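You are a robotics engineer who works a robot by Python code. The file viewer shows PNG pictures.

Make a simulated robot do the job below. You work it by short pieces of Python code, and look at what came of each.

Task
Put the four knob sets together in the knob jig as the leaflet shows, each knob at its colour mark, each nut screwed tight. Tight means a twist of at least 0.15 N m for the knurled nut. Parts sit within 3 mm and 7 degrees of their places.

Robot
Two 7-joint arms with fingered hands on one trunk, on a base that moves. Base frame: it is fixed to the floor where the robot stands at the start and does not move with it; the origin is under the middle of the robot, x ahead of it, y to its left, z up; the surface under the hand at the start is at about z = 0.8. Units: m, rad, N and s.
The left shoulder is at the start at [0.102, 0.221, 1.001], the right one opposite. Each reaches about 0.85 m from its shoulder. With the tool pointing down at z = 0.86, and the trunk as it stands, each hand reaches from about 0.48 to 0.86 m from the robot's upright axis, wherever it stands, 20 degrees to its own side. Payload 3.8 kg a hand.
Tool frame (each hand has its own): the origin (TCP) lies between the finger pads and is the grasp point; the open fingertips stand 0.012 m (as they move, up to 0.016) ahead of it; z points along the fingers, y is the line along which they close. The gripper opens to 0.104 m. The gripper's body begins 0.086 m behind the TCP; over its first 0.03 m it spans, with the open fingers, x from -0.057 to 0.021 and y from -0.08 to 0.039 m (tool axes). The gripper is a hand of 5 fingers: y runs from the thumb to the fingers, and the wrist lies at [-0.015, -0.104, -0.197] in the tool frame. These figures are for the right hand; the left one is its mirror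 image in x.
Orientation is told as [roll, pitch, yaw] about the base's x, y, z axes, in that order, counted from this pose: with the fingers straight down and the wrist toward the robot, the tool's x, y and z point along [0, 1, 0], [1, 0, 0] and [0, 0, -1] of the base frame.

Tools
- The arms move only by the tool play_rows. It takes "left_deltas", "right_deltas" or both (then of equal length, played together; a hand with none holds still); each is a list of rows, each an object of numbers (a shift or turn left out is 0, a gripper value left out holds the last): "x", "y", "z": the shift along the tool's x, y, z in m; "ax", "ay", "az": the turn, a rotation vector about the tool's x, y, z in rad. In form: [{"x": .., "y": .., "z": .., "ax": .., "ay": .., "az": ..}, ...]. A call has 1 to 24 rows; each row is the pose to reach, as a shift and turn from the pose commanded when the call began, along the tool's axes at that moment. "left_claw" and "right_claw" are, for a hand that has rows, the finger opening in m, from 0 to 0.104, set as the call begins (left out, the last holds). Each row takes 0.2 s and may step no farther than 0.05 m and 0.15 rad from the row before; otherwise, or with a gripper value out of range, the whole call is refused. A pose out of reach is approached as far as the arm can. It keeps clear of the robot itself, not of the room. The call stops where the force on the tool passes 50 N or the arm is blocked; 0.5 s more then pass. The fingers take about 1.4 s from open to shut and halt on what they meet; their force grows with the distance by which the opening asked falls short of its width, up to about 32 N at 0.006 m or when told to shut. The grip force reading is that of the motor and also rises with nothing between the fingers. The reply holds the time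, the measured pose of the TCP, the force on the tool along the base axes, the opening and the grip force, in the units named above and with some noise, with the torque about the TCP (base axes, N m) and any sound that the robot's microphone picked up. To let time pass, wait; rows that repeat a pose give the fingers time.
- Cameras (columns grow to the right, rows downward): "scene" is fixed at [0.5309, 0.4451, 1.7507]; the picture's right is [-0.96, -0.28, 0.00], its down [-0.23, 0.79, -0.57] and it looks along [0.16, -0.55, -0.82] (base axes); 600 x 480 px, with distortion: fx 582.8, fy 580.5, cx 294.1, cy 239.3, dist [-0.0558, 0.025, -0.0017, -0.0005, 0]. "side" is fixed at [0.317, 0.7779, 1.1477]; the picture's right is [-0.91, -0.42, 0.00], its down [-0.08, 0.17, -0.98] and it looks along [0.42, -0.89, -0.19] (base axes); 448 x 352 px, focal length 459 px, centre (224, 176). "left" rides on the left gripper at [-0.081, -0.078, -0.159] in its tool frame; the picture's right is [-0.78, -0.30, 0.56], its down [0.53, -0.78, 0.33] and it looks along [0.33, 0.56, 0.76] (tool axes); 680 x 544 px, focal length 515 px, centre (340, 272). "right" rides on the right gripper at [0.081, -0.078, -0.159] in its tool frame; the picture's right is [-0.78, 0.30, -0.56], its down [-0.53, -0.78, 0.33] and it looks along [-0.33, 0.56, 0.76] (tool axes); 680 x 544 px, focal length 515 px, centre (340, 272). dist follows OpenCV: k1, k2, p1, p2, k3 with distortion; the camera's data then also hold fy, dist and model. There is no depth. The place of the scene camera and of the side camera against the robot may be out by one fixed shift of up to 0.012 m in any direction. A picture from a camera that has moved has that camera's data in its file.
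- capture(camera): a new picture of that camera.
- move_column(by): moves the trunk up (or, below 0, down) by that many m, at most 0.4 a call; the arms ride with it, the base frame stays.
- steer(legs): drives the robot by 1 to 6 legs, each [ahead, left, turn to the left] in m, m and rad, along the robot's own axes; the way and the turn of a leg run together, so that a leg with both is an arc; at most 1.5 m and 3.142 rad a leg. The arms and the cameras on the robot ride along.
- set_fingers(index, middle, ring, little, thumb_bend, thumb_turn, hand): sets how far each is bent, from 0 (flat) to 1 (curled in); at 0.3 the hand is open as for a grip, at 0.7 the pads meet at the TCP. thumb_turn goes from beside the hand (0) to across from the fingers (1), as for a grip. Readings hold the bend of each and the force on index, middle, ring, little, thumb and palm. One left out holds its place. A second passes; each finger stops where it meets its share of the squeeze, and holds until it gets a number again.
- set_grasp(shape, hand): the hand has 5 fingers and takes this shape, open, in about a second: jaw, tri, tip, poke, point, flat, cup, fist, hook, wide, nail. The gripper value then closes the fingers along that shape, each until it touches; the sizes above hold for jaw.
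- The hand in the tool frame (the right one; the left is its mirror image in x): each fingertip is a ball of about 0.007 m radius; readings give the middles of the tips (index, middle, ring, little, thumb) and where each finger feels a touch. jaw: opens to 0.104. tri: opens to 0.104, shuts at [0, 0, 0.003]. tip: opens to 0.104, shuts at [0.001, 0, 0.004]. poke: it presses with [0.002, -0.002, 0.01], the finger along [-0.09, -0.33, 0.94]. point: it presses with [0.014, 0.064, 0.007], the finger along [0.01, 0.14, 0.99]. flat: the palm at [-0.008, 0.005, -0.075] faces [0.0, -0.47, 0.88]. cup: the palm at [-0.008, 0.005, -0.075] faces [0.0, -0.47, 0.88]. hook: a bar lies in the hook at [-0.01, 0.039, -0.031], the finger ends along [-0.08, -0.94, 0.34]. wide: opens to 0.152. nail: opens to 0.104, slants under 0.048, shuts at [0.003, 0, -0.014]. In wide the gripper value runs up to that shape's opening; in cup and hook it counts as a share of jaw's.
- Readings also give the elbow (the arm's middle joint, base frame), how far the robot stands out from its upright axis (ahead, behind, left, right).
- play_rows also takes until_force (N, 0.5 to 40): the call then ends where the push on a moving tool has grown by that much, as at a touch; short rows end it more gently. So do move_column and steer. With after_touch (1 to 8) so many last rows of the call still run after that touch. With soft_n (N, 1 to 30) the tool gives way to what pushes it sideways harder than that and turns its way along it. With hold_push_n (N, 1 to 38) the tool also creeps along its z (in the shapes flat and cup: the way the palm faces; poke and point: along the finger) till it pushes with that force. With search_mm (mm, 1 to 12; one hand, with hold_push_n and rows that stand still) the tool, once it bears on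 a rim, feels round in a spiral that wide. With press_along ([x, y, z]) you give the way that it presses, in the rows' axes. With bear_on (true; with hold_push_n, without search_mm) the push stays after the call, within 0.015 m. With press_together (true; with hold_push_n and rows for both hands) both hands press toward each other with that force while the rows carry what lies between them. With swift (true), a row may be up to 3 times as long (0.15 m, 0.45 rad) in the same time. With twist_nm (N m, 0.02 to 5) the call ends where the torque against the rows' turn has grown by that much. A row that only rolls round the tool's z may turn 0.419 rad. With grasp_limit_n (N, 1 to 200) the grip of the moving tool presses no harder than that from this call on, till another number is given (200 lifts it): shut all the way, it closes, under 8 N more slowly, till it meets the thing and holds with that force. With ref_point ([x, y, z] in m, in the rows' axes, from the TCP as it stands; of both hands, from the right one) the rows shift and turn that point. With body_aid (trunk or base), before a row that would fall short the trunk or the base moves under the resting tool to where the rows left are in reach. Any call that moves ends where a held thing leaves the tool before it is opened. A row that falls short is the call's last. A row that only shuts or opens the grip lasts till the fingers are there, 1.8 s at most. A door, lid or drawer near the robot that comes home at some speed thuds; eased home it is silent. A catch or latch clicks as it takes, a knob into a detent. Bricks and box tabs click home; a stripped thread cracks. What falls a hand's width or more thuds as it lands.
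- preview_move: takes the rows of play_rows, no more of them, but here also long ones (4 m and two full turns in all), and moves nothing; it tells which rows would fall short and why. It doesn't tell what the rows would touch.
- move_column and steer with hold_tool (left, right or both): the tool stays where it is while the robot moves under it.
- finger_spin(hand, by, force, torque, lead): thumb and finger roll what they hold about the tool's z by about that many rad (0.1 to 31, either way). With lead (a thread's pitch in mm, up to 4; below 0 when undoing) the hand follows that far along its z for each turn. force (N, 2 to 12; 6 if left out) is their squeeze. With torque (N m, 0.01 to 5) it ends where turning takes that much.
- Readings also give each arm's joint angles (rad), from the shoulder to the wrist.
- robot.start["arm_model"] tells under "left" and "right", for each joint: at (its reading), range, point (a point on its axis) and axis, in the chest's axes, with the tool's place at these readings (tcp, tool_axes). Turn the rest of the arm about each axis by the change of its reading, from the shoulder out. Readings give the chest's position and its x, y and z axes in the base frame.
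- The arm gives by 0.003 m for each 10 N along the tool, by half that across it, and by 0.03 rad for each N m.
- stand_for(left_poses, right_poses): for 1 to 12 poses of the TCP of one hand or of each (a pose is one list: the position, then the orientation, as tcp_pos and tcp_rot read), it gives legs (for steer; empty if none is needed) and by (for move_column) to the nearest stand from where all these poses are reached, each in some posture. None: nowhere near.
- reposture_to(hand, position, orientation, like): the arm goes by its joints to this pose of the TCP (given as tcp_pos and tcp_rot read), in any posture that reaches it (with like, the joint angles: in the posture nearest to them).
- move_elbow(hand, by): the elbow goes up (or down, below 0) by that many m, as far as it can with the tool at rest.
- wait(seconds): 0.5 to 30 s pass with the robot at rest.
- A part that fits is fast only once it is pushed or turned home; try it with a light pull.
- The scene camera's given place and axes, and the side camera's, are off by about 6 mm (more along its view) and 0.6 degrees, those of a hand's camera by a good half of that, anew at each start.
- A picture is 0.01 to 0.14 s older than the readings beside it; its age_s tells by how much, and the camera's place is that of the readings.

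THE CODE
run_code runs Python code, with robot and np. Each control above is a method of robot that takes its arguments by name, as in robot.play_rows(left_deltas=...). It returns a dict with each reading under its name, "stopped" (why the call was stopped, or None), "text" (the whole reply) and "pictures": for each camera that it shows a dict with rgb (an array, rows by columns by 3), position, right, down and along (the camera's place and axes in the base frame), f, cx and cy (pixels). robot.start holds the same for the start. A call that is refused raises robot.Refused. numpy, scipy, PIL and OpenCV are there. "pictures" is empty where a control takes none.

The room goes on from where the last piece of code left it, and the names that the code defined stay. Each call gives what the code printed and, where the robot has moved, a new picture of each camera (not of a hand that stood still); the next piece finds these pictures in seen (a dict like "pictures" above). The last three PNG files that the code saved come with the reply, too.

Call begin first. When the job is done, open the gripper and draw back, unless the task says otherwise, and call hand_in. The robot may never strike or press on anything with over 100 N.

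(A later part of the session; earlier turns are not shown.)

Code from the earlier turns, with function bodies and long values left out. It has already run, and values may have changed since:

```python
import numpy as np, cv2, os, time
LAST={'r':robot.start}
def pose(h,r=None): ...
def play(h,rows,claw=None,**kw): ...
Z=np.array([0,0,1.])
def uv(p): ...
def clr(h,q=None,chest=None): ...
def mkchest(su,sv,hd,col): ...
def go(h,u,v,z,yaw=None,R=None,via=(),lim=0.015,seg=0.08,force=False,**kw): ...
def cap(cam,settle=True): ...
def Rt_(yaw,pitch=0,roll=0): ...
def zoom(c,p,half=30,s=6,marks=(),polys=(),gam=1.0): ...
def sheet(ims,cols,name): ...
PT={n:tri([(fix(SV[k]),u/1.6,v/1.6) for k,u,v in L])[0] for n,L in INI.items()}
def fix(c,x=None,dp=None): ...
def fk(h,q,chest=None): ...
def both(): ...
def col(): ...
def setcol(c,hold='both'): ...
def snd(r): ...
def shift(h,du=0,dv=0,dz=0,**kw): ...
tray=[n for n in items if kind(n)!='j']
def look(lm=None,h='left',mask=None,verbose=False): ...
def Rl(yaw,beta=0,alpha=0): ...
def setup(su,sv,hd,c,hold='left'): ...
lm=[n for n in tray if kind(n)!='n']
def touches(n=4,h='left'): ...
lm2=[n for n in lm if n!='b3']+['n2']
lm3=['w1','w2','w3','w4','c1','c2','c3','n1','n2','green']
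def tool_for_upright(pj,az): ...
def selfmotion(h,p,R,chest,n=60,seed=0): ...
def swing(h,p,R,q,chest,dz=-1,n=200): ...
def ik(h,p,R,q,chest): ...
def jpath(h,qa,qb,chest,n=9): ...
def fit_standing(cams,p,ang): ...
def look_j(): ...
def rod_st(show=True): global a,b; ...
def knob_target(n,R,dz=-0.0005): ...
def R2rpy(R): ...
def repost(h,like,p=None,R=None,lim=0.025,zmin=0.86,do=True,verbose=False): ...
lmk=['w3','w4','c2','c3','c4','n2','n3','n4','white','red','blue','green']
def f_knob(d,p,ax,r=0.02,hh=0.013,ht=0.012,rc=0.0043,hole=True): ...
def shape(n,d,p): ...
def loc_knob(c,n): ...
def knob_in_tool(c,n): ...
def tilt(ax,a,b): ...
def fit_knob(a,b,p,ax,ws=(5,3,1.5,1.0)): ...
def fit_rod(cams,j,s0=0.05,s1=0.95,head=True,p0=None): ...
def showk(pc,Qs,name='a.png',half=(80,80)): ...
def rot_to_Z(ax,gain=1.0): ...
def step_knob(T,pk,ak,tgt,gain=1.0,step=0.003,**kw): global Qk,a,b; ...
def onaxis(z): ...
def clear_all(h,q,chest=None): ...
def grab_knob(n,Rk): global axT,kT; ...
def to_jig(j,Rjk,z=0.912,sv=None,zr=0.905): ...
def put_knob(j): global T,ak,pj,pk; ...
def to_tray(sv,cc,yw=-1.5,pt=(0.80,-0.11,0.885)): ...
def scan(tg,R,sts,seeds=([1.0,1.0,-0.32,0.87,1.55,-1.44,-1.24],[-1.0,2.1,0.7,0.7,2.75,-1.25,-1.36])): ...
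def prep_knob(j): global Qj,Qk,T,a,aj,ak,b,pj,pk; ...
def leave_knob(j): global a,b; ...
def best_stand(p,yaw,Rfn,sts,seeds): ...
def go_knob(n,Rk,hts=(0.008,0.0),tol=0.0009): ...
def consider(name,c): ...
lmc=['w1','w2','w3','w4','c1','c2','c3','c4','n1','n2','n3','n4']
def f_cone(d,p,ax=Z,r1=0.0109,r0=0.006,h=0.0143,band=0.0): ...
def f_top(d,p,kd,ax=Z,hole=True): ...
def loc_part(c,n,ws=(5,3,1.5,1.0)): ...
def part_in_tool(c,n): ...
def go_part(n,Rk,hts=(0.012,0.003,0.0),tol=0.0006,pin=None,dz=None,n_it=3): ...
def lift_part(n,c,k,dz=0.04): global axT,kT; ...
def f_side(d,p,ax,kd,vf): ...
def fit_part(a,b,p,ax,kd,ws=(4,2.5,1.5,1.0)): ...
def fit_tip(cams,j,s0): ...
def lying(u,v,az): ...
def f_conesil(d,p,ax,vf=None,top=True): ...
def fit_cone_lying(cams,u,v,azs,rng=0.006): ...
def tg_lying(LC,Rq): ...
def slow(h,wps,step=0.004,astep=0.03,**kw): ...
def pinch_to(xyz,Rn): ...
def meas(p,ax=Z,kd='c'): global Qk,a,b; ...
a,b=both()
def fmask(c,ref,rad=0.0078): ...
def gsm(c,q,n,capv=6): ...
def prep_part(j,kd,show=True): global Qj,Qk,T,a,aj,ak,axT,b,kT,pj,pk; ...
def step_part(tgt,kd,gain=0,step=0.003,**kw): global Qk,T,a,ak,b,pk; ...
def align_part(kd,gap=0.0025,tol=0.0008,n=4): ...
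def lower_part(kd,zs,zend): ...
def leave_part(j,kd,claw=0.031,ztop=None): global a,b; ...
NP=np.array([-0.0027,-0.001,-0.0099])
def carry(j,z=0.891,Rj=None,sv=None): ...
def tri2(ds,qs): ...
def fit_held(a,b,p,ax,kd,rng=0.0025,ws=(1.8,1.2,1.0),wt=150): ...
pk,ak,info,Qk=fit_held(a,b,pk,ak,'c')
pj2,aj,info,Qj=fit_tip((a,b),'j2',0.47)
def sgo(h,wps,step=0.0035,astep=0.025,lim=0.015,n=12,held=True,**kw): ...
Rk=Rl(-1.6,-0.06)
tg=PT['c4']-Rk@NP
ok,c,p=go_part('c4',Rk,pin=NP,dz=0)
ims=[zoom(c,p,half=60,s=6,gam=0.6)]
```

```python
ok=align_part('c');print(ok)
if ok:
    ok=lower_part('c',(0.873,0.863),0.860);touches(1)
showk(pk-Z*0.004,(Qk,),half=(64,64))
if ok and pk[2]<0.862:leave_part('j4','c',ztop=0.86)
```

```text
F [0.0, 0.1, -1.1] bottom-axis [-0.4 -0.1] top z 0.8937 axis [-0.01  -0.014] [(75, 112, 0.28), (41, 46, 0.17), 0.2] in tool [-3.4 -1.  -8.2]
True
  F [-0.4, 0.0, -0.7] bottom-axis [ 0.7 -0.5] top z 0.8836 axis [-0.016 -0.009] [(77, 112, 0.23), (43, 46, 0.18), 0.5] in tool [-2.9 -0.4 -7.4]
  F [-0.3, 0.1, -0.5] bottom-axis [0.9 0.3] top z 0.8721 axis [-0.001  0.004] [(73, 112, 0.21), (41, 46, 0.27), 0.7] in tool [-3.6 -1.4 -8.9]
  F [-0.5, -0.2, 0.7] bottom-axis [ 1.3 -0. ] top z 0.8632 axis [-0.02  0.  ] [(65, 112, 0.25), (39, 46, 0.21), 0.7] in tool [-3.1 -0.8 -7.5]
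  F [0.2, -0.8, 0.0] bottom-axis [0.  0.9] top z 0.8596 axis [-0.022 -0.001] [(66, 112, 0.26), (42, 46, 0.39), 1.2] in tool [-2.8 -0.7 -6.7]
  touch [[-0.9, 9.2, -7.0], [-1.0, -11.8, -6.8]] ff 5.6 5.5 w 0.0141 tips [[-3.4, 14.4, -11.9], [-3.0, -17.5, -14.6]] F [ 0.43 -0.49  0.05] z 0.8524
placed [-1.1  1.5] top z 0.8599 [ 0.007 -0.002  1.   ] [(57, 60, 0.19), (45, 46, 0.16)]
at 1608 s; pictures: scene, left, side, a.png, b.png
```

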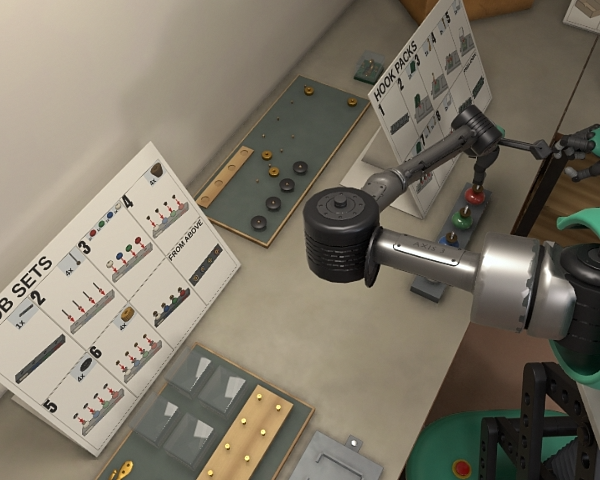

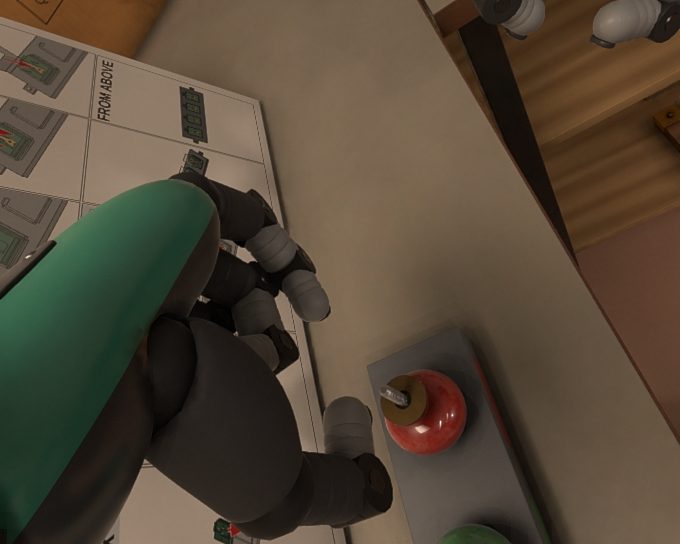

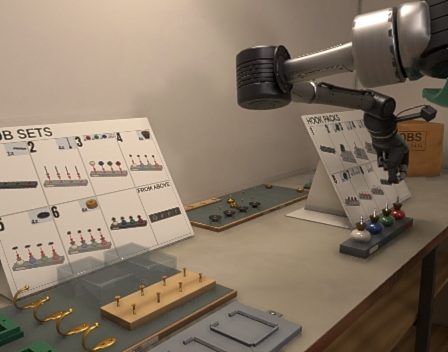

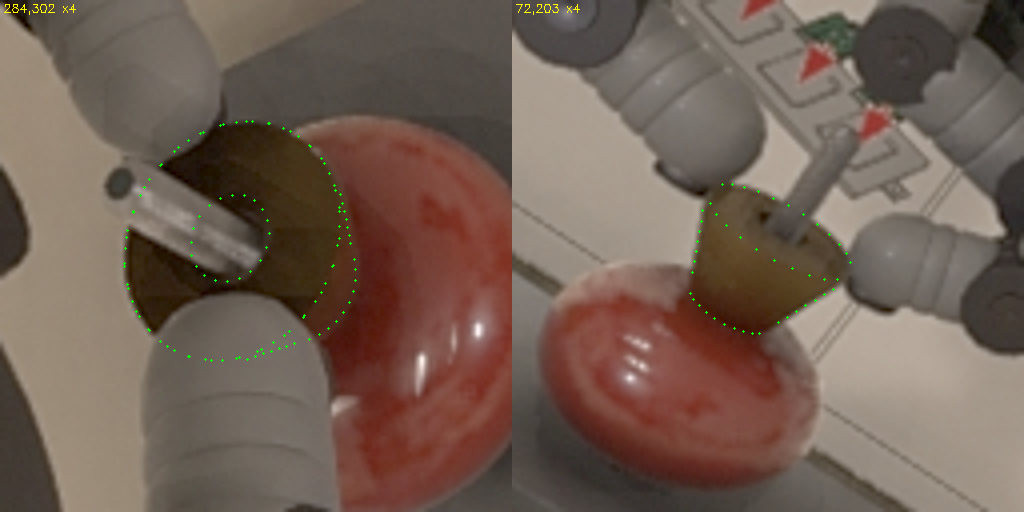

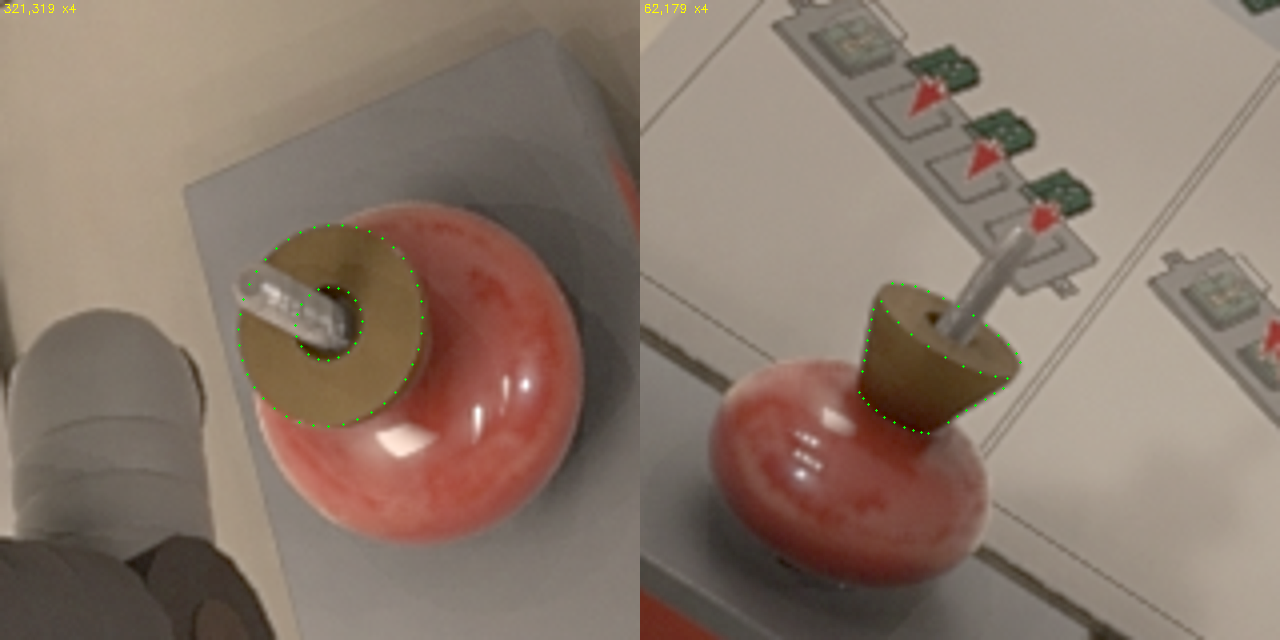

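```python
WP=np.array([-0.0025,-0.001,-0.0105])
def scan2(n,pin,yaws,sts,be=0,seed=[1.5,1.3,-1.3,1.2,1.7,-1.1,-0.5]):
    for yw in yaws:
        Rk=Rl(yw,be);tg=PT[n]-Rk@pin;out=[]
        for st in sts:
            ch=mkchest(*st);q=ik('left',tg,Rk,seed,ch);e=np.linalg.norm(fk('left',q,ch)[0]-tg);cl=clr('left',q,ch)
            out.append(f"v{st[1]} c{st[3]}: e{e:.3f} q4 {q[3]:.2f} h{cl['hook']} k{cl['knob']} t{cl['table'][0]}")
        print(n,yw,' | '.join(out))
for n in ('w1','w2','w3','w4'):scan2(n,WP,(-0.6,-0.9,-1.2),[(0.08,0.12,-1.03,0.08),(0.08,0.06,-1.03,0.1)])
```

```text
w1 -0.6 v0.12 c0.08: e0.000 q4 1.68 h(0.131, 'cam') k(0.033, 'palm') t0.11 | v0.06 c0.1: e0.000 q4 1.68 h(0.131, 'cam') k(0.033, 'palm') t0.111
w1 -0.9 v0.12 c0.08: e0.000 q4 1.58 h(0.165, 'cam') k(0.024, 'palm') t0.117 | v0.06 c0.1: e0.000 q4 1.57 h(0.165, 'cam') k(0.024, 'palm') t0.115
w1 -1.2 v0.12 c0.08: e0.000 q4 1.44 h(0.19, 'idx') k(0.017, 'body') t0.11 | v0.06 c0.1: e0.000 q4 1.42 h(0.19, 'idx') k(0.017, 'body') t0.108
w2 -0.6 v0.12 c0.08: e0.000 q4 1.61 h(0.075, 'cam') k(0.081, 'palm') t0.109 | v0.06 c0.1: e0.000 q4 1.64 h(0.075, 'cam') k(0.081, 'palm') t0.11
w2 -0.9 v0.12 c0.08: e0.000 q4 1.52 h(0.11, 'cam') k(0.068, 'body') t0.115 | v0.06 c0.1: e0.000 q4 1.54 h(0.11, 'cam') k(0.068, 'body') t0.117
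w2 -1.2 v0.12 c0.08: e0.000 q4 1.38 h(0.144, 'cam') k(0.04, 'wrist') t0.112 | v0.06 c0.1: e0.000 q4 1.39 h(0.144, 'cam') k(0.041, 'wrist') t0.11
w3 -0.6 v0.12 c0.08: e0.000 q4 1.50 h(0.02, 'cam') k(0.131, 'body') t0.109 | v0.06 c0.1: e0.000 q4 1.57 h(0.02, 'cam') k(0.131, 'body') t0.109
w3 -0.9 v0.12 c0.08: e0.000 q4 1.42 h(0.054, 'cam') k(0.103, 'wrist') t0.114 | v0.06 c0.1: e0.000 q4 1.47 h(0.054, 'cam') k(0.102, 'wrist') t0.115
w3 -1.2 v0.12 c0.08: e0.000 q4 1.28 h(0.089, 'cam') k(0.075, 'wrist') t0.113 | v0.06 c0.1: e0.000 q4 1.33 h(0.089, 'cam') k(0.074, 'wrist') t0.111
w4 -0.6 v0.12 c0.08: e0.000 q4 1.35 h(-0.014, 'cam') k(0.164, 'fore') t0.109 | v0.06 c0.1: e0.000 q4 1.45 h(-0.014, 'cam') k(0.172, 'fore') t0.109
w4 -0.9 v0.12 c0.08: e0.000 q4 1.28 h(0.0, 'cam') k(0.145, 'fore') t0.114 | v0.06 c0.1: e0.000 q4 1.37 h(0.0, 'cam') k(0.146, 'wrist') t0.114
w4 -1.2 v0.12 c0.08: e0.000 q4 1.14 h(0.035, 'cam') k(0.121, 'wrist') t0.113 | v0.06 c0.1: e0.000 q4 1.23 h(0.035, 'cam') k(0.121, 'wrist') t0.112
at 1608 s; pictures: none, as the robot has not moved
```

```python
go('right',0.33,-0.23,0.91,R=Rt_(0.15,-0.8))
go('left',0.62,-0.04,0.92,yaw=-1.3,via=[(0.478,-0.24,0.92,-1.5),(0.478,-0.11,0.92,-1.5),(0.55,-0.045,0.92,-1.5)])
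setcol(0.11)
go('left',0.78,-0.01,0.88,yaw=-0.8)
setup(0.08,0.12,-1.03,0.10)
r=play('left',[{}]*2,claw=0.043)
Rk=Rl(-0.7);tg=PT['w1']-Rk@WP
go('left',*uv(tg+Z*0.028),R=Rk,seg=0.05)
go('right',0.37,-0.08,0.925,R=Rt_(0.3,-0.8))
c=look(lmc,verbose=True);k,p=part_in_tool(c,'w1');b=cap('right',False)
sheet([zoom(b,p,half=40,s=10,gam=0.6,marks=[p]),zoom(c,p,half=66,s=6,gam=0.6,polys=[f_top(fix(c),p,'w')[0]])],2,'a.png')
```

```text
right at [ 0.3284 -0.2277  0.9085] 0.15 {'hook': (0.225, 'tip'), 'knob': (0.558, 'tip'), 'wall': (0.664, 'tip'), 'table': (0.235, 'wrist')} q [0.4, 0.787, -0.974, 2.072, 1.609, -0.188, -0.934]
left at [ 0.6208 -0.0391  0.9188] -1.299 {'hook': (0.094, 'idx'), 'knob': (0.221, 'lit'), 'wall': (0.325, 'lit'), 'table': (0.221, 'wrist')} q [1.171, 1.92, -1.468, 2.162, 1.532, -0.546, -0.024]
col 0.11 None
left at [ 0.7798 -0.012   0.879 ] -0.8 {'hook': (0.138, 'cam'), 'knob': (0.081, 'lit'), 'wall': (0.172, 'lit'), 'table': (0.177, 'wrist')} q [1.18, 1.878, -1.309, 1.829, 1.47, -0.644, 0.297]
stand [ 0.0799  0.1242 -1.0229] None [0.541, 0.333, 0.596, 0.483] None
col 0.1 None
left at [0.8261 0.004  0.8428] -0.699 {'hook': (0.142, 'cam'), 'knob': (0.039, 'palm'), 'wall': (0.127, 'lit'), 'table': (0.139, 'wrist')} q [1.145, 1.649, -1.248, 1.6, 1.34, -0.682, 0.433]
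right at [ 0.3699 -0.08    0.9247] 0.3 {'hook': (0.218, 'tip'), 'knob': (0.456, 'tip'), 'wall': (0.622, 'tip'), 'table': (0.199, 'wrist')} q [0.45, 0.51, -0.902, 2.32, 0.866, -0.585, -0.251]
reg ['w2', 'w3', 'w4', 'n1', 'n2'] [-0.4  0.4  0.4 -0.3  0.1 -0.6] [0.2 0.1 0.1 0.5 0. ]
  part in tool [-3.2 -2.5 16.9] [(40, 60, 0.33)] tcp z 0.8426 moved [-0.1 -0. ]
at 1625 s; pictures: scene, right, left, side, a.png
```

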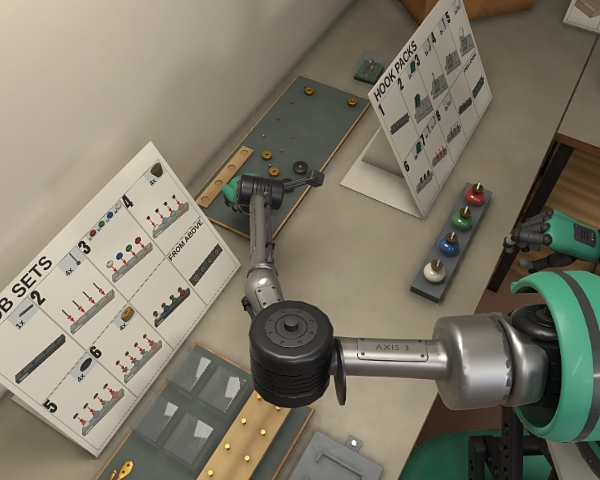

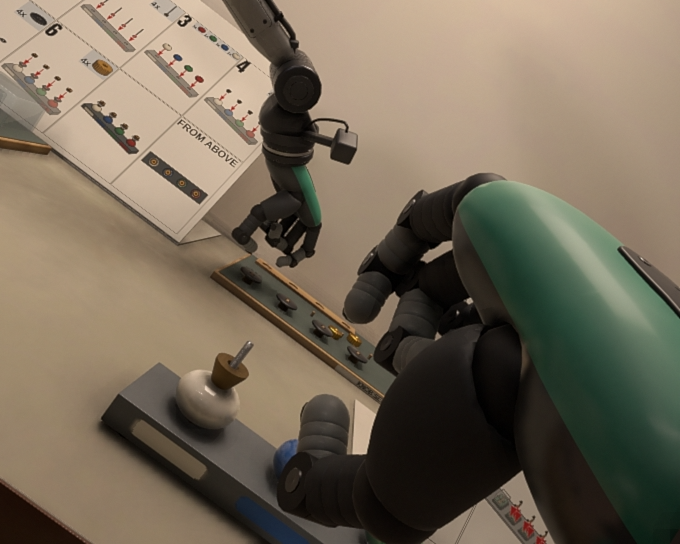

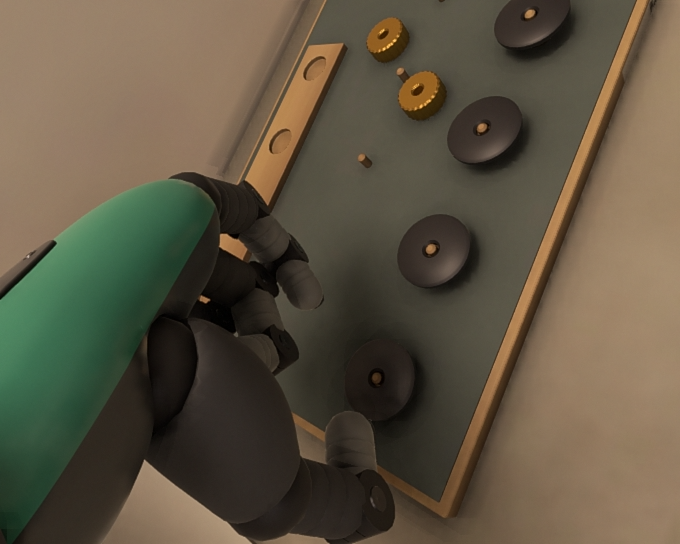

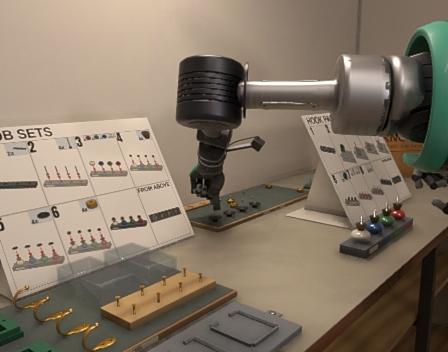

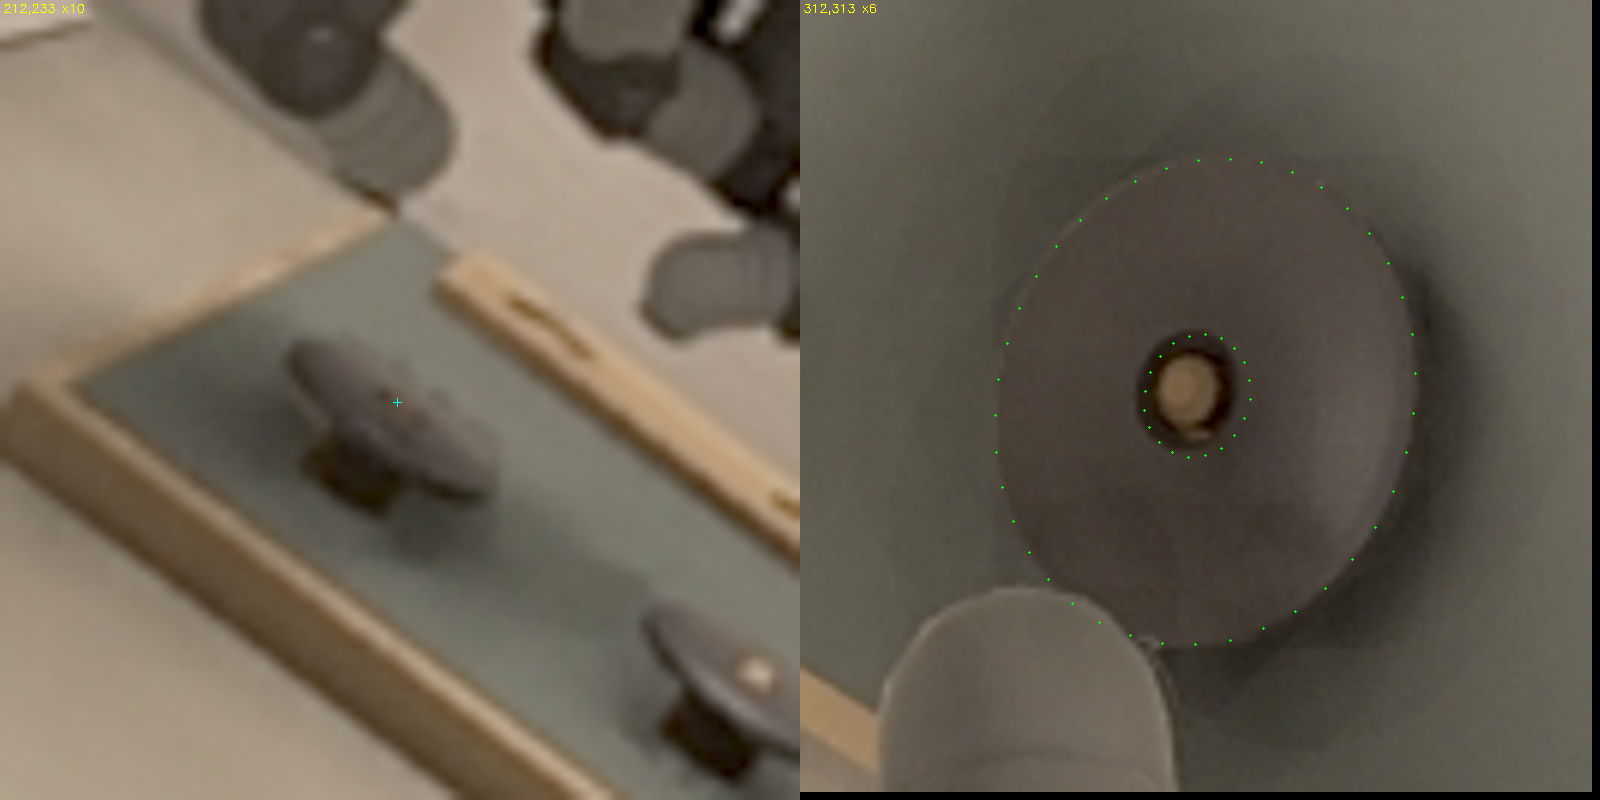

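```python
WP=np.array([-0.0025,-0.001,-0.0108])
ok,c,p=go_part('w1',Rk,pin=WP,dz=0);print(ok,clr('left'),LAST['r']['left_fingertips'])
b=cap('right',False)
ims=[zoom(b,p,half=36,s=10,gam=0.6),zoom(c,p,half=72,s=5,gam=0.6)]
if ok:
    r=play('left',[{}]*3,claw=0.0,grasp_limit_n=3.5);snd(r);touches(2)
    c2,b=both();ims+=[zoom(b,p,half=36,s=10,gam=0.6),zoom(c2,p,half=72,s=5,gam=0.6)]
sheet(ims,2,'a.png')
```

```text
part in tool [-3.2 -2.5 17. ] [(42, 60, 0.29)] tcp z 0.8426 moved [-0.1  0. ]
  part in tool [-2.6 -0.2  1.4] [(43, 60, 0.37)] tcp z 0.8269 moved [ 0.1 -0.1]
  part in tool [-3.  -1.2 -8.4] [(43, 60, 0.35)] tcp z 0.8163 moved [ 0.2 -0.3]
  part in tool [ -2.2  -1.2 -10.7] [(39, 60, 0.34)] tcp z 0.8143 moved [ 0.1 -0.2]
True {'hook': (0.141, 'cam'), 'knob': (0.031, 'palm'), 'wall': (0.128, 'lit'), 'table': (0.112, 'wrist')} [[-0.0013, 0.029, -0.0136], [0.008, -0.0035, -0.0473], [0.0244, -0.0073, -0.0549], [0.0364, -0.0095, -0.0624], [-0.0009, -0.0288, -0.0141]]
  touch [[1.0, 13.8, -7.9], [0.4, -15.8, -8.4]] ff 4.7 5.6 w 0.0248 tips [[-1.5, 18.7, -14.5], [-1.2, -21.4, -15.4]] F [-0.38  0.46  1.14] z 0.8138
at 1634 s; pictures: scene, left, side, a.png
```

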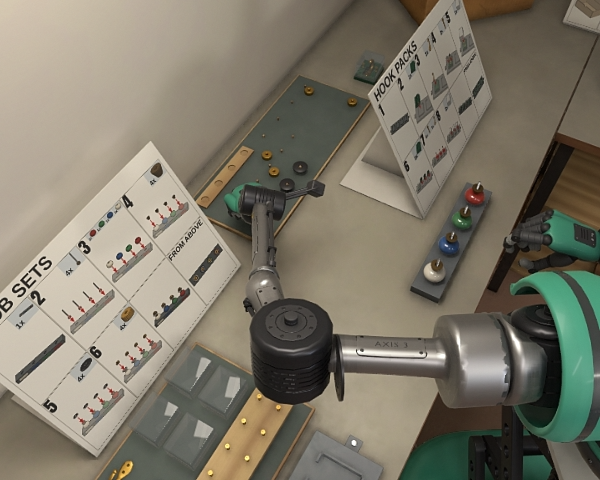

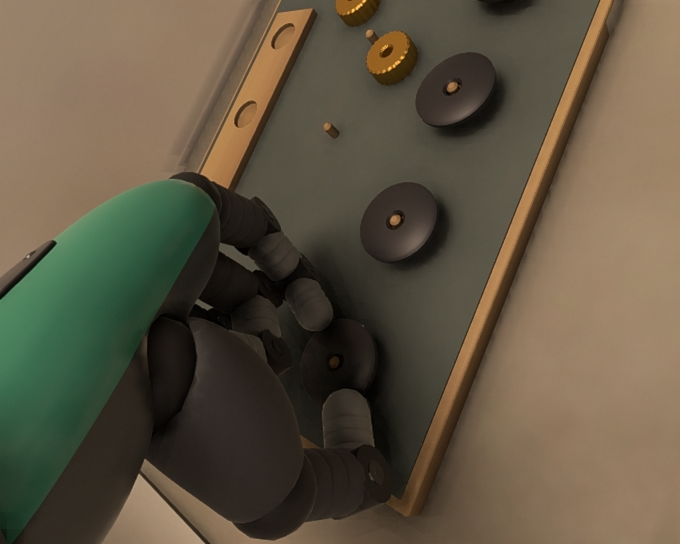

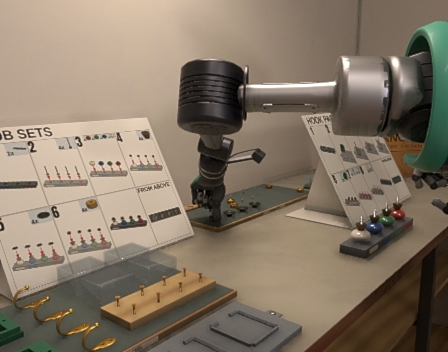

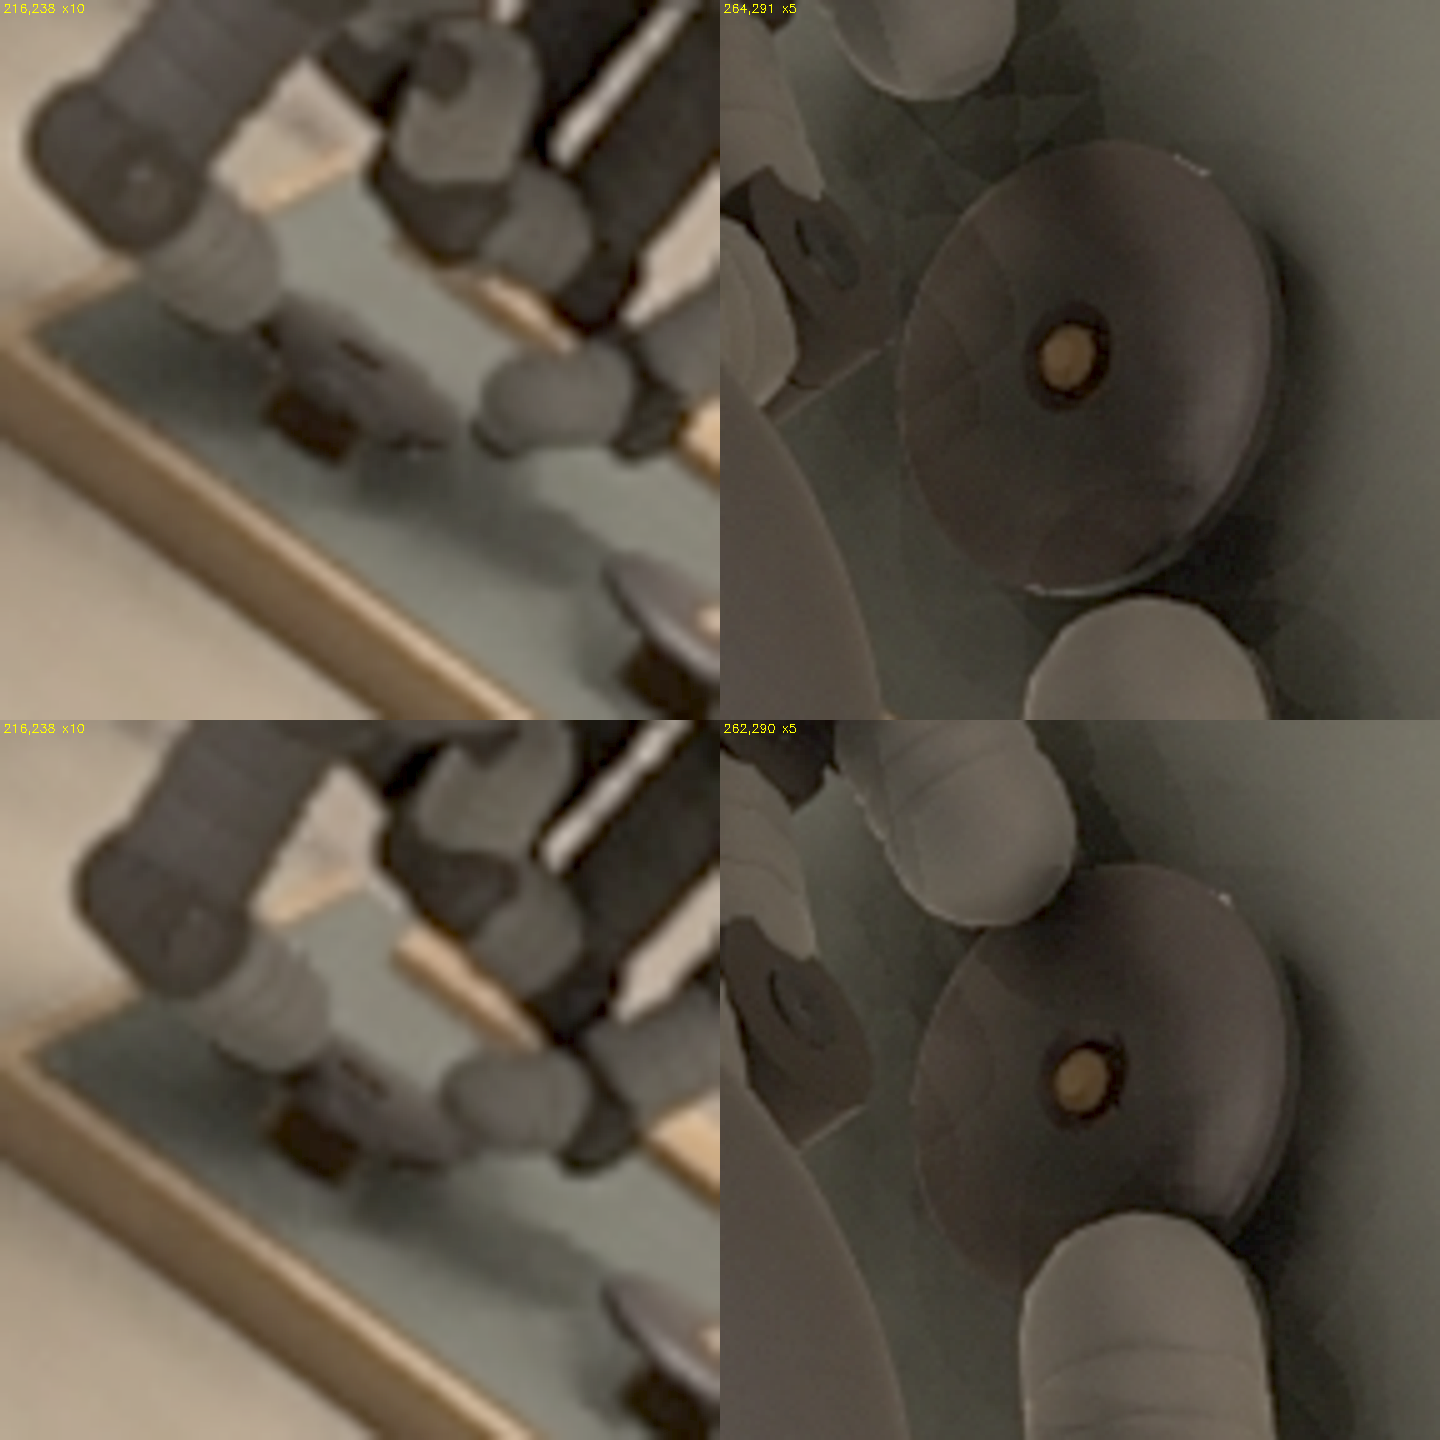

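```python
r=play('left',[{}]*3,claw=0.041)
WP=np.array([-0.002,-0.001,-0.0128])
ok,c,p=go_part('w1',Rk,hts=(0,),pin=WP,dz=0);print(ok,LAST['r']['left_fingertips'])
b=cap('right',False)
ims=[zoom(b,p,half=36,s=10,gam=0.6),zoom(c,p,half=72,s=5,gam=0.6)]
if ok:
    r=play('left',[{}]*3,claw=0.0,grasp_limit_n=3.5);snd(r);touches(3)
    c2,b=both();ims+=[zoom(b,p,half=36,s=10,gam=0.6),zoom(c2,p,half=72,s=5,gam=0.6)]
sheet(ims,2,'a.png')
```

```text
part in tool [ -2.4  -1.1 -10.6] [(34, 60, 0.3)] tcp z 0.8133 moved [ 0.1 -0.4]
  part in tool [ -1.5  -1.  -12.5] [(39, 60, 0.38)] tcp z 0.8122 moved [-0.  -0.4]
True [[-0.0015, 0.0278, -0.0142], [0.0078, -0.0041, -0.0473], [0.0249, -0.0068, -0.0564], [0.0356, -0.0081, -0.0617], [-0.0007, -0.0294, -0.0151]]
  touch [[-2.8, 13.9, -10.3], [-1.2, -16.1, -9.9]] ff 4.0 5.8 w 0.0236 tips [[-2.6, 17.9, -13.3], [-2.1, -22.3, -14.9]] F [-0.25  0.59  2.69] z 0.8139
at 1641 s; pictures: scene, side, a.png
```

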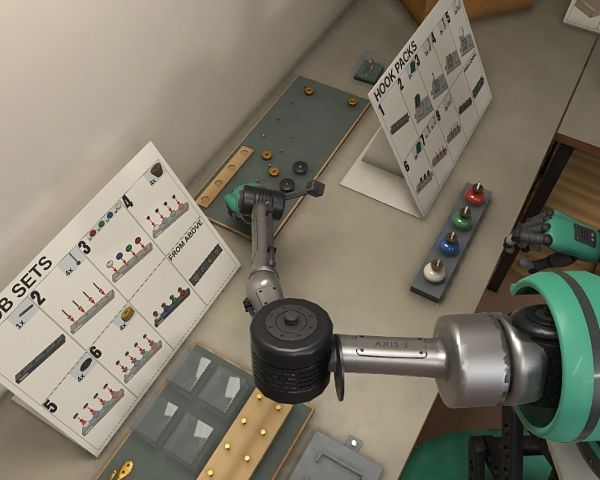

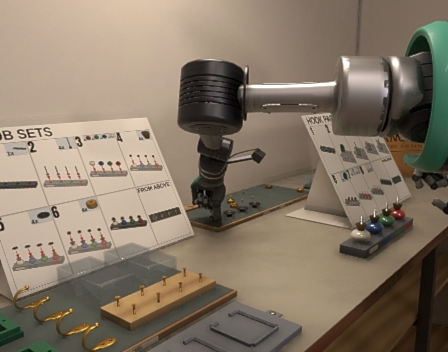

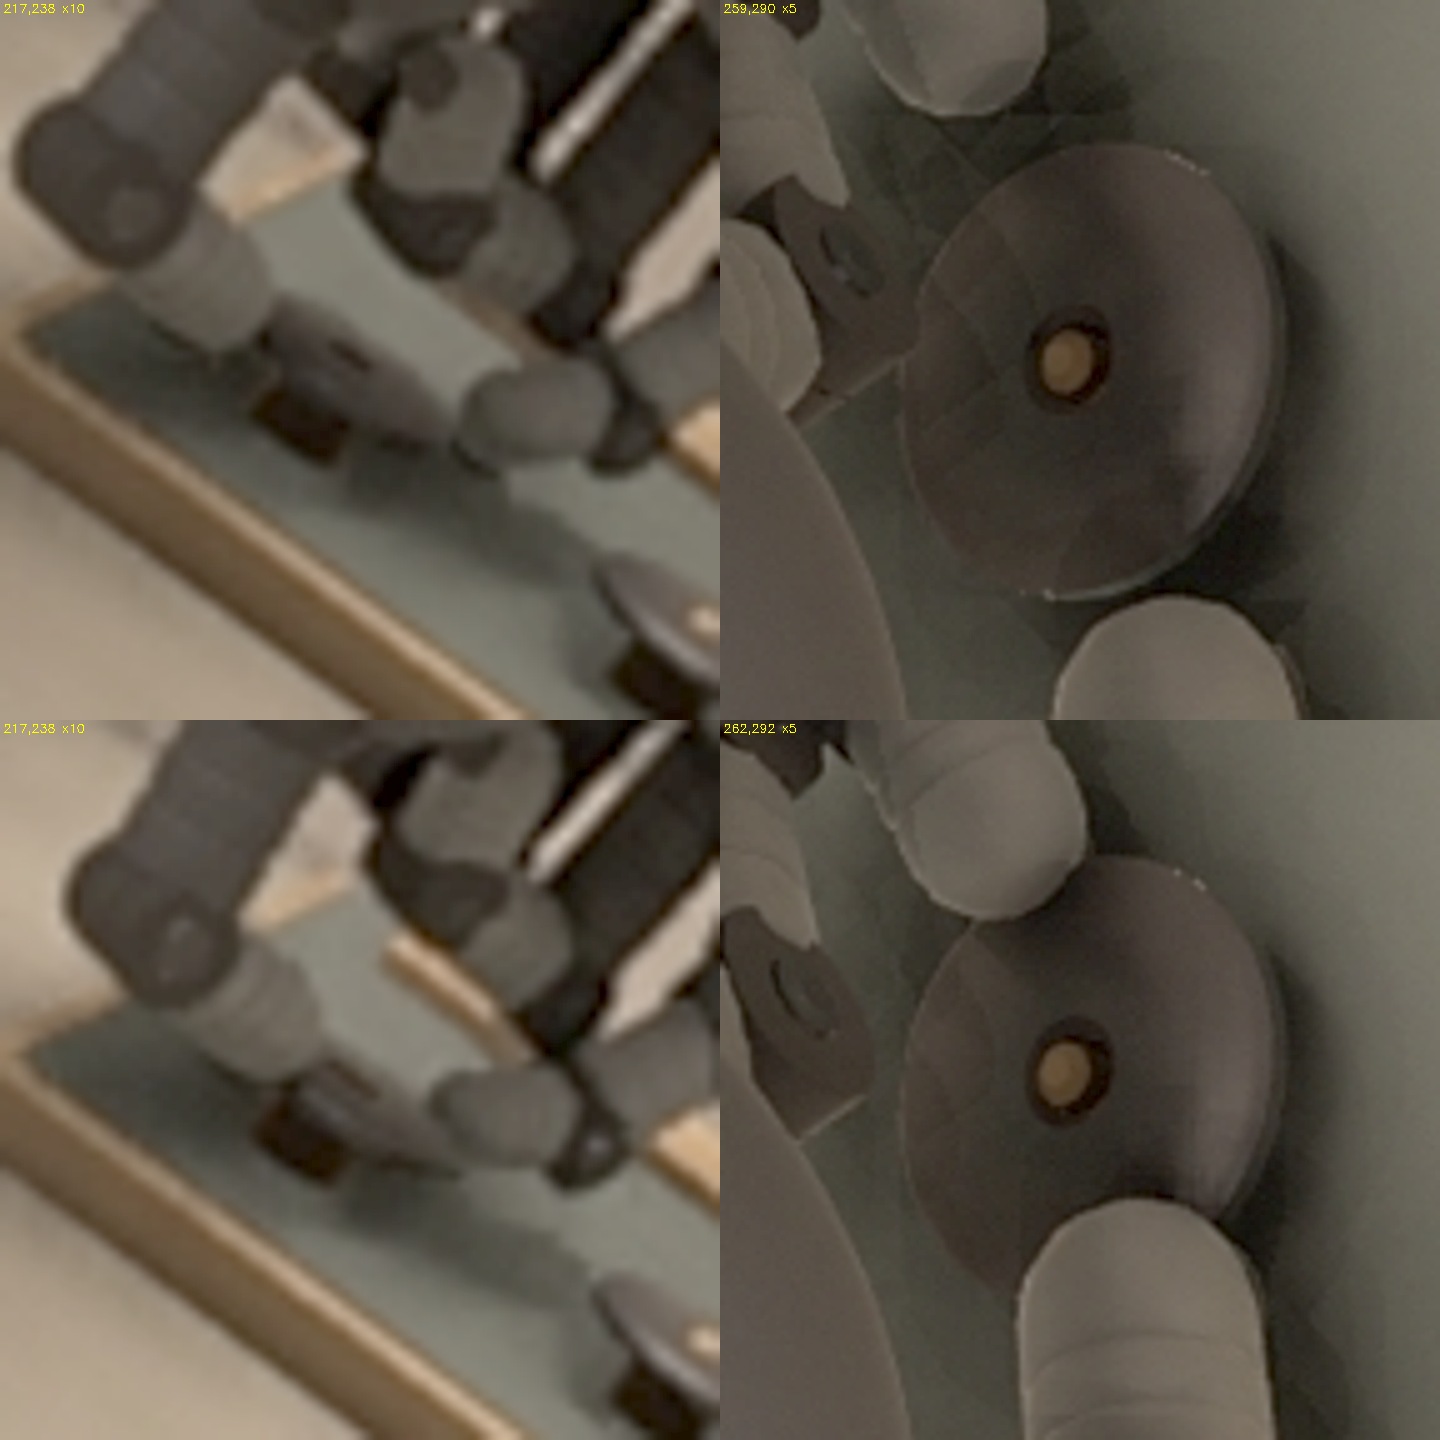

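```python
r=shift('left',dz=0.004,step=0.001,until_force=5);touches(2)
r=shift('left',dz=0.008,step=0.001,until_force=3);touches(2)
c2,b=both();p=pose('left')[0]+Z*0.01
sheet([zoom(b,p,half=36,s=10,gam=0.6),zoom(c2,p,half=72,s=5,gam=0.6)],2,'a.png')
```

```text
touch [[-0.8, 14.3, -8.8], [-3.4, -16.4, -9.0]] ff 4.2 4.1 w 0.0232 tips [[-2.6, 17.9, -13.3], [-2.0, -20.8, -15.0]] F [ 0.02 -0.14 -0.14] z 0.8169
  touch [[-1.3, 14.3, -9.1], [-3.0, -16.2, -9.3]] ff 4.3 4.1 w 0.0231 tips [[-2.6, 17.9, -13.3], [-2.0, -20.8, -15.0]] F [ 0.03 -0.04 -0.26] z 0.8249
at 1646 s; pictures: scene, left, side, a.png
```

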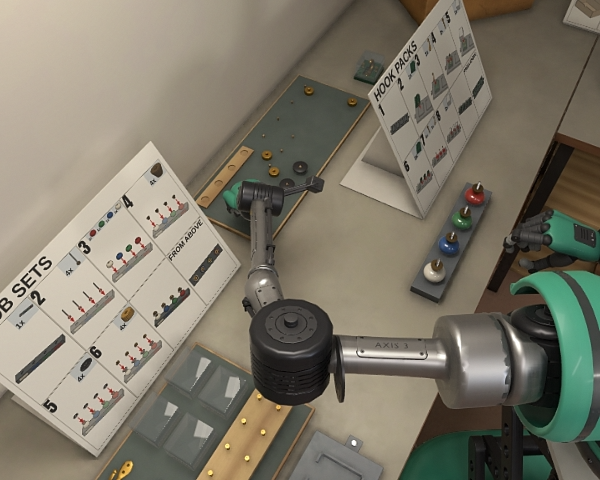

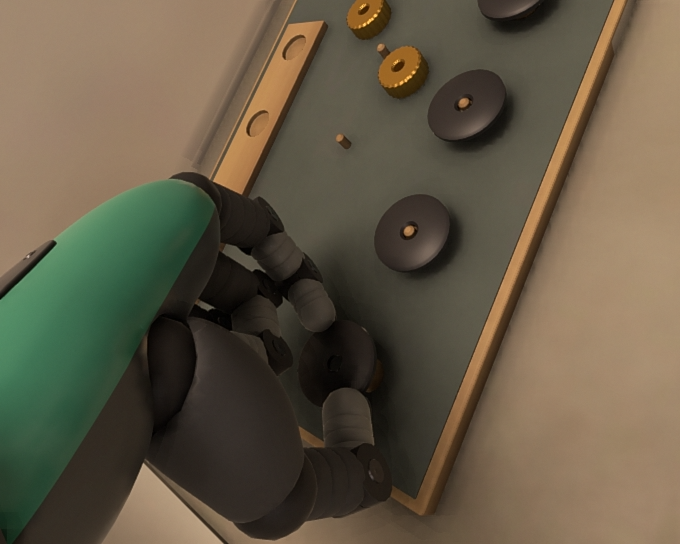

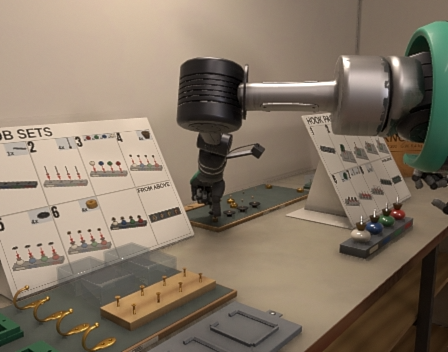

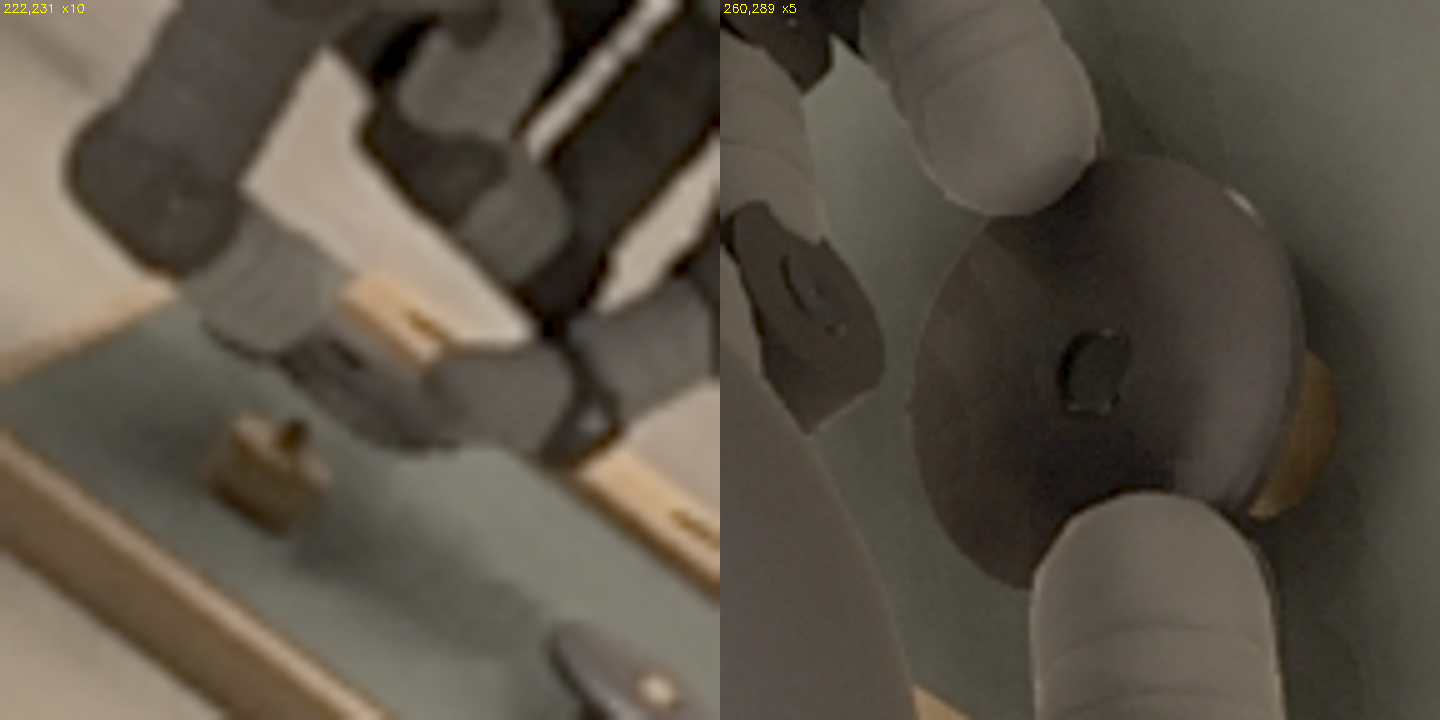

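```python
def dellm(n):
    for L in (tray,lm,lm2,lmk,lm3,lmc):
        if n in L:L.remove(n)
dellm('w1')
kT=np.array([-0.0025,-0.001,-0.0098]);axT=np.array([0,0,-1.0])
r=shift('left',dz=0.025,step=0.003)
go('right',0.33,-0.17,0.915,R=Rt_(0.15,-0.8))
carry('j1',z=0.879,Rj=Rl(-1.3))
prep_part('j1','w',show=False)
sheet([zoom(b,pk-Z*0.006,half=52,s=8,gam=0.6,polys=[Qk[1],Qj[1]]),zoom(a,pk-Z*0.006,half=69,s=6,gam=0.6,polys=[Qk[0],Qj[0]])],2,'a.png')
```

```text
right at [ 0.3313 -0.1702  0.915 ] 0.149 {'hook': (0.225, 'tip'), 'knob': (0.526, 'tip'), 'wall': (0.66, 'tip'), 'table': (0.236, 'wrist')} q [0.421, 0.757, -0.752, 2.327, 1.059, -0.429, -0.297]
left at [ 0.7514 -0.0646  0.8616] -1.4 (0.085, 'idx') q [1.164, 1.56, -1.157, 1.6, 1.836, -0.803, -0.468] ff 4.5 w [0.0231, 0.0231, 0.0231, 0.0231]
col 0.14 None
col 0.18 None
  touch [[-1.2, 14.1, -8.1], [-4.4, -15.9, -9.5]] ff 4.6 4.5 w 0.0231 tips [[-2.6, 17.9, -13.3], [-2.0, -20.8, -15.0]] F [0.13 0.52 0.23] z 0.8604
left at [ 0.4805 -0.0489  0.9016] -1.302 (0.135, 'lit') q [0.984, 1.686, -1.347, 2.494, 0.731, -0.752, 0.885] ff 4.7 w [0.0231, 0.0231, 0.0231, 0.0231, 0.0231]
  touch [[-1.1, 13.7, -8.0], [-4.5, -15.2, -8.7]] ff 4.7 4.7 w 0.0231 tips [[-2.6, 17.9, -13.3], [-2.0, -20.8, -15.0]] F [ 0.22 -0.39 -0.37] z 0.8799
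right at [ 0.3524 -0.1352  0.9051] 0.143 {'hook': (0.205, 'tip'), 'knob': (0.49, 'tip'), 'wall': (0.64, 'tip'), 'table': (0.212, 'wrist')} q [0.354, 0.658, -0.983, 2.059, 1.15, -0.215, -0.571]
  reg left [ 0.6 -1.3 -1.5  0.2 -0.2  0.5] [(97, 172, 0.36)]
  reg right [-0.1 -1.  -0.5 -0.2 -0.  -0.5] [(62, 172, 0.19)]
part [ 0.4808 -0.0498  0.8875] [-0.01  -0.053  0.999] [(27, 60, 0.22), (19, 32, 0.45), 2.1] [-0.4 -0.3 -8.9]
rod tip [ 0.4749 -0.0499  0.8769] [-0.    -0.006  1.   ] [(8, 28, 0.32), (27, 28, 0.27)]
every row is in reach
left fin [0.941, 1.644, -1.391, 2.45, 0.621, -0.723, 0.939]
at 1682 s; pictures: scene, right, left, side, a.png
```

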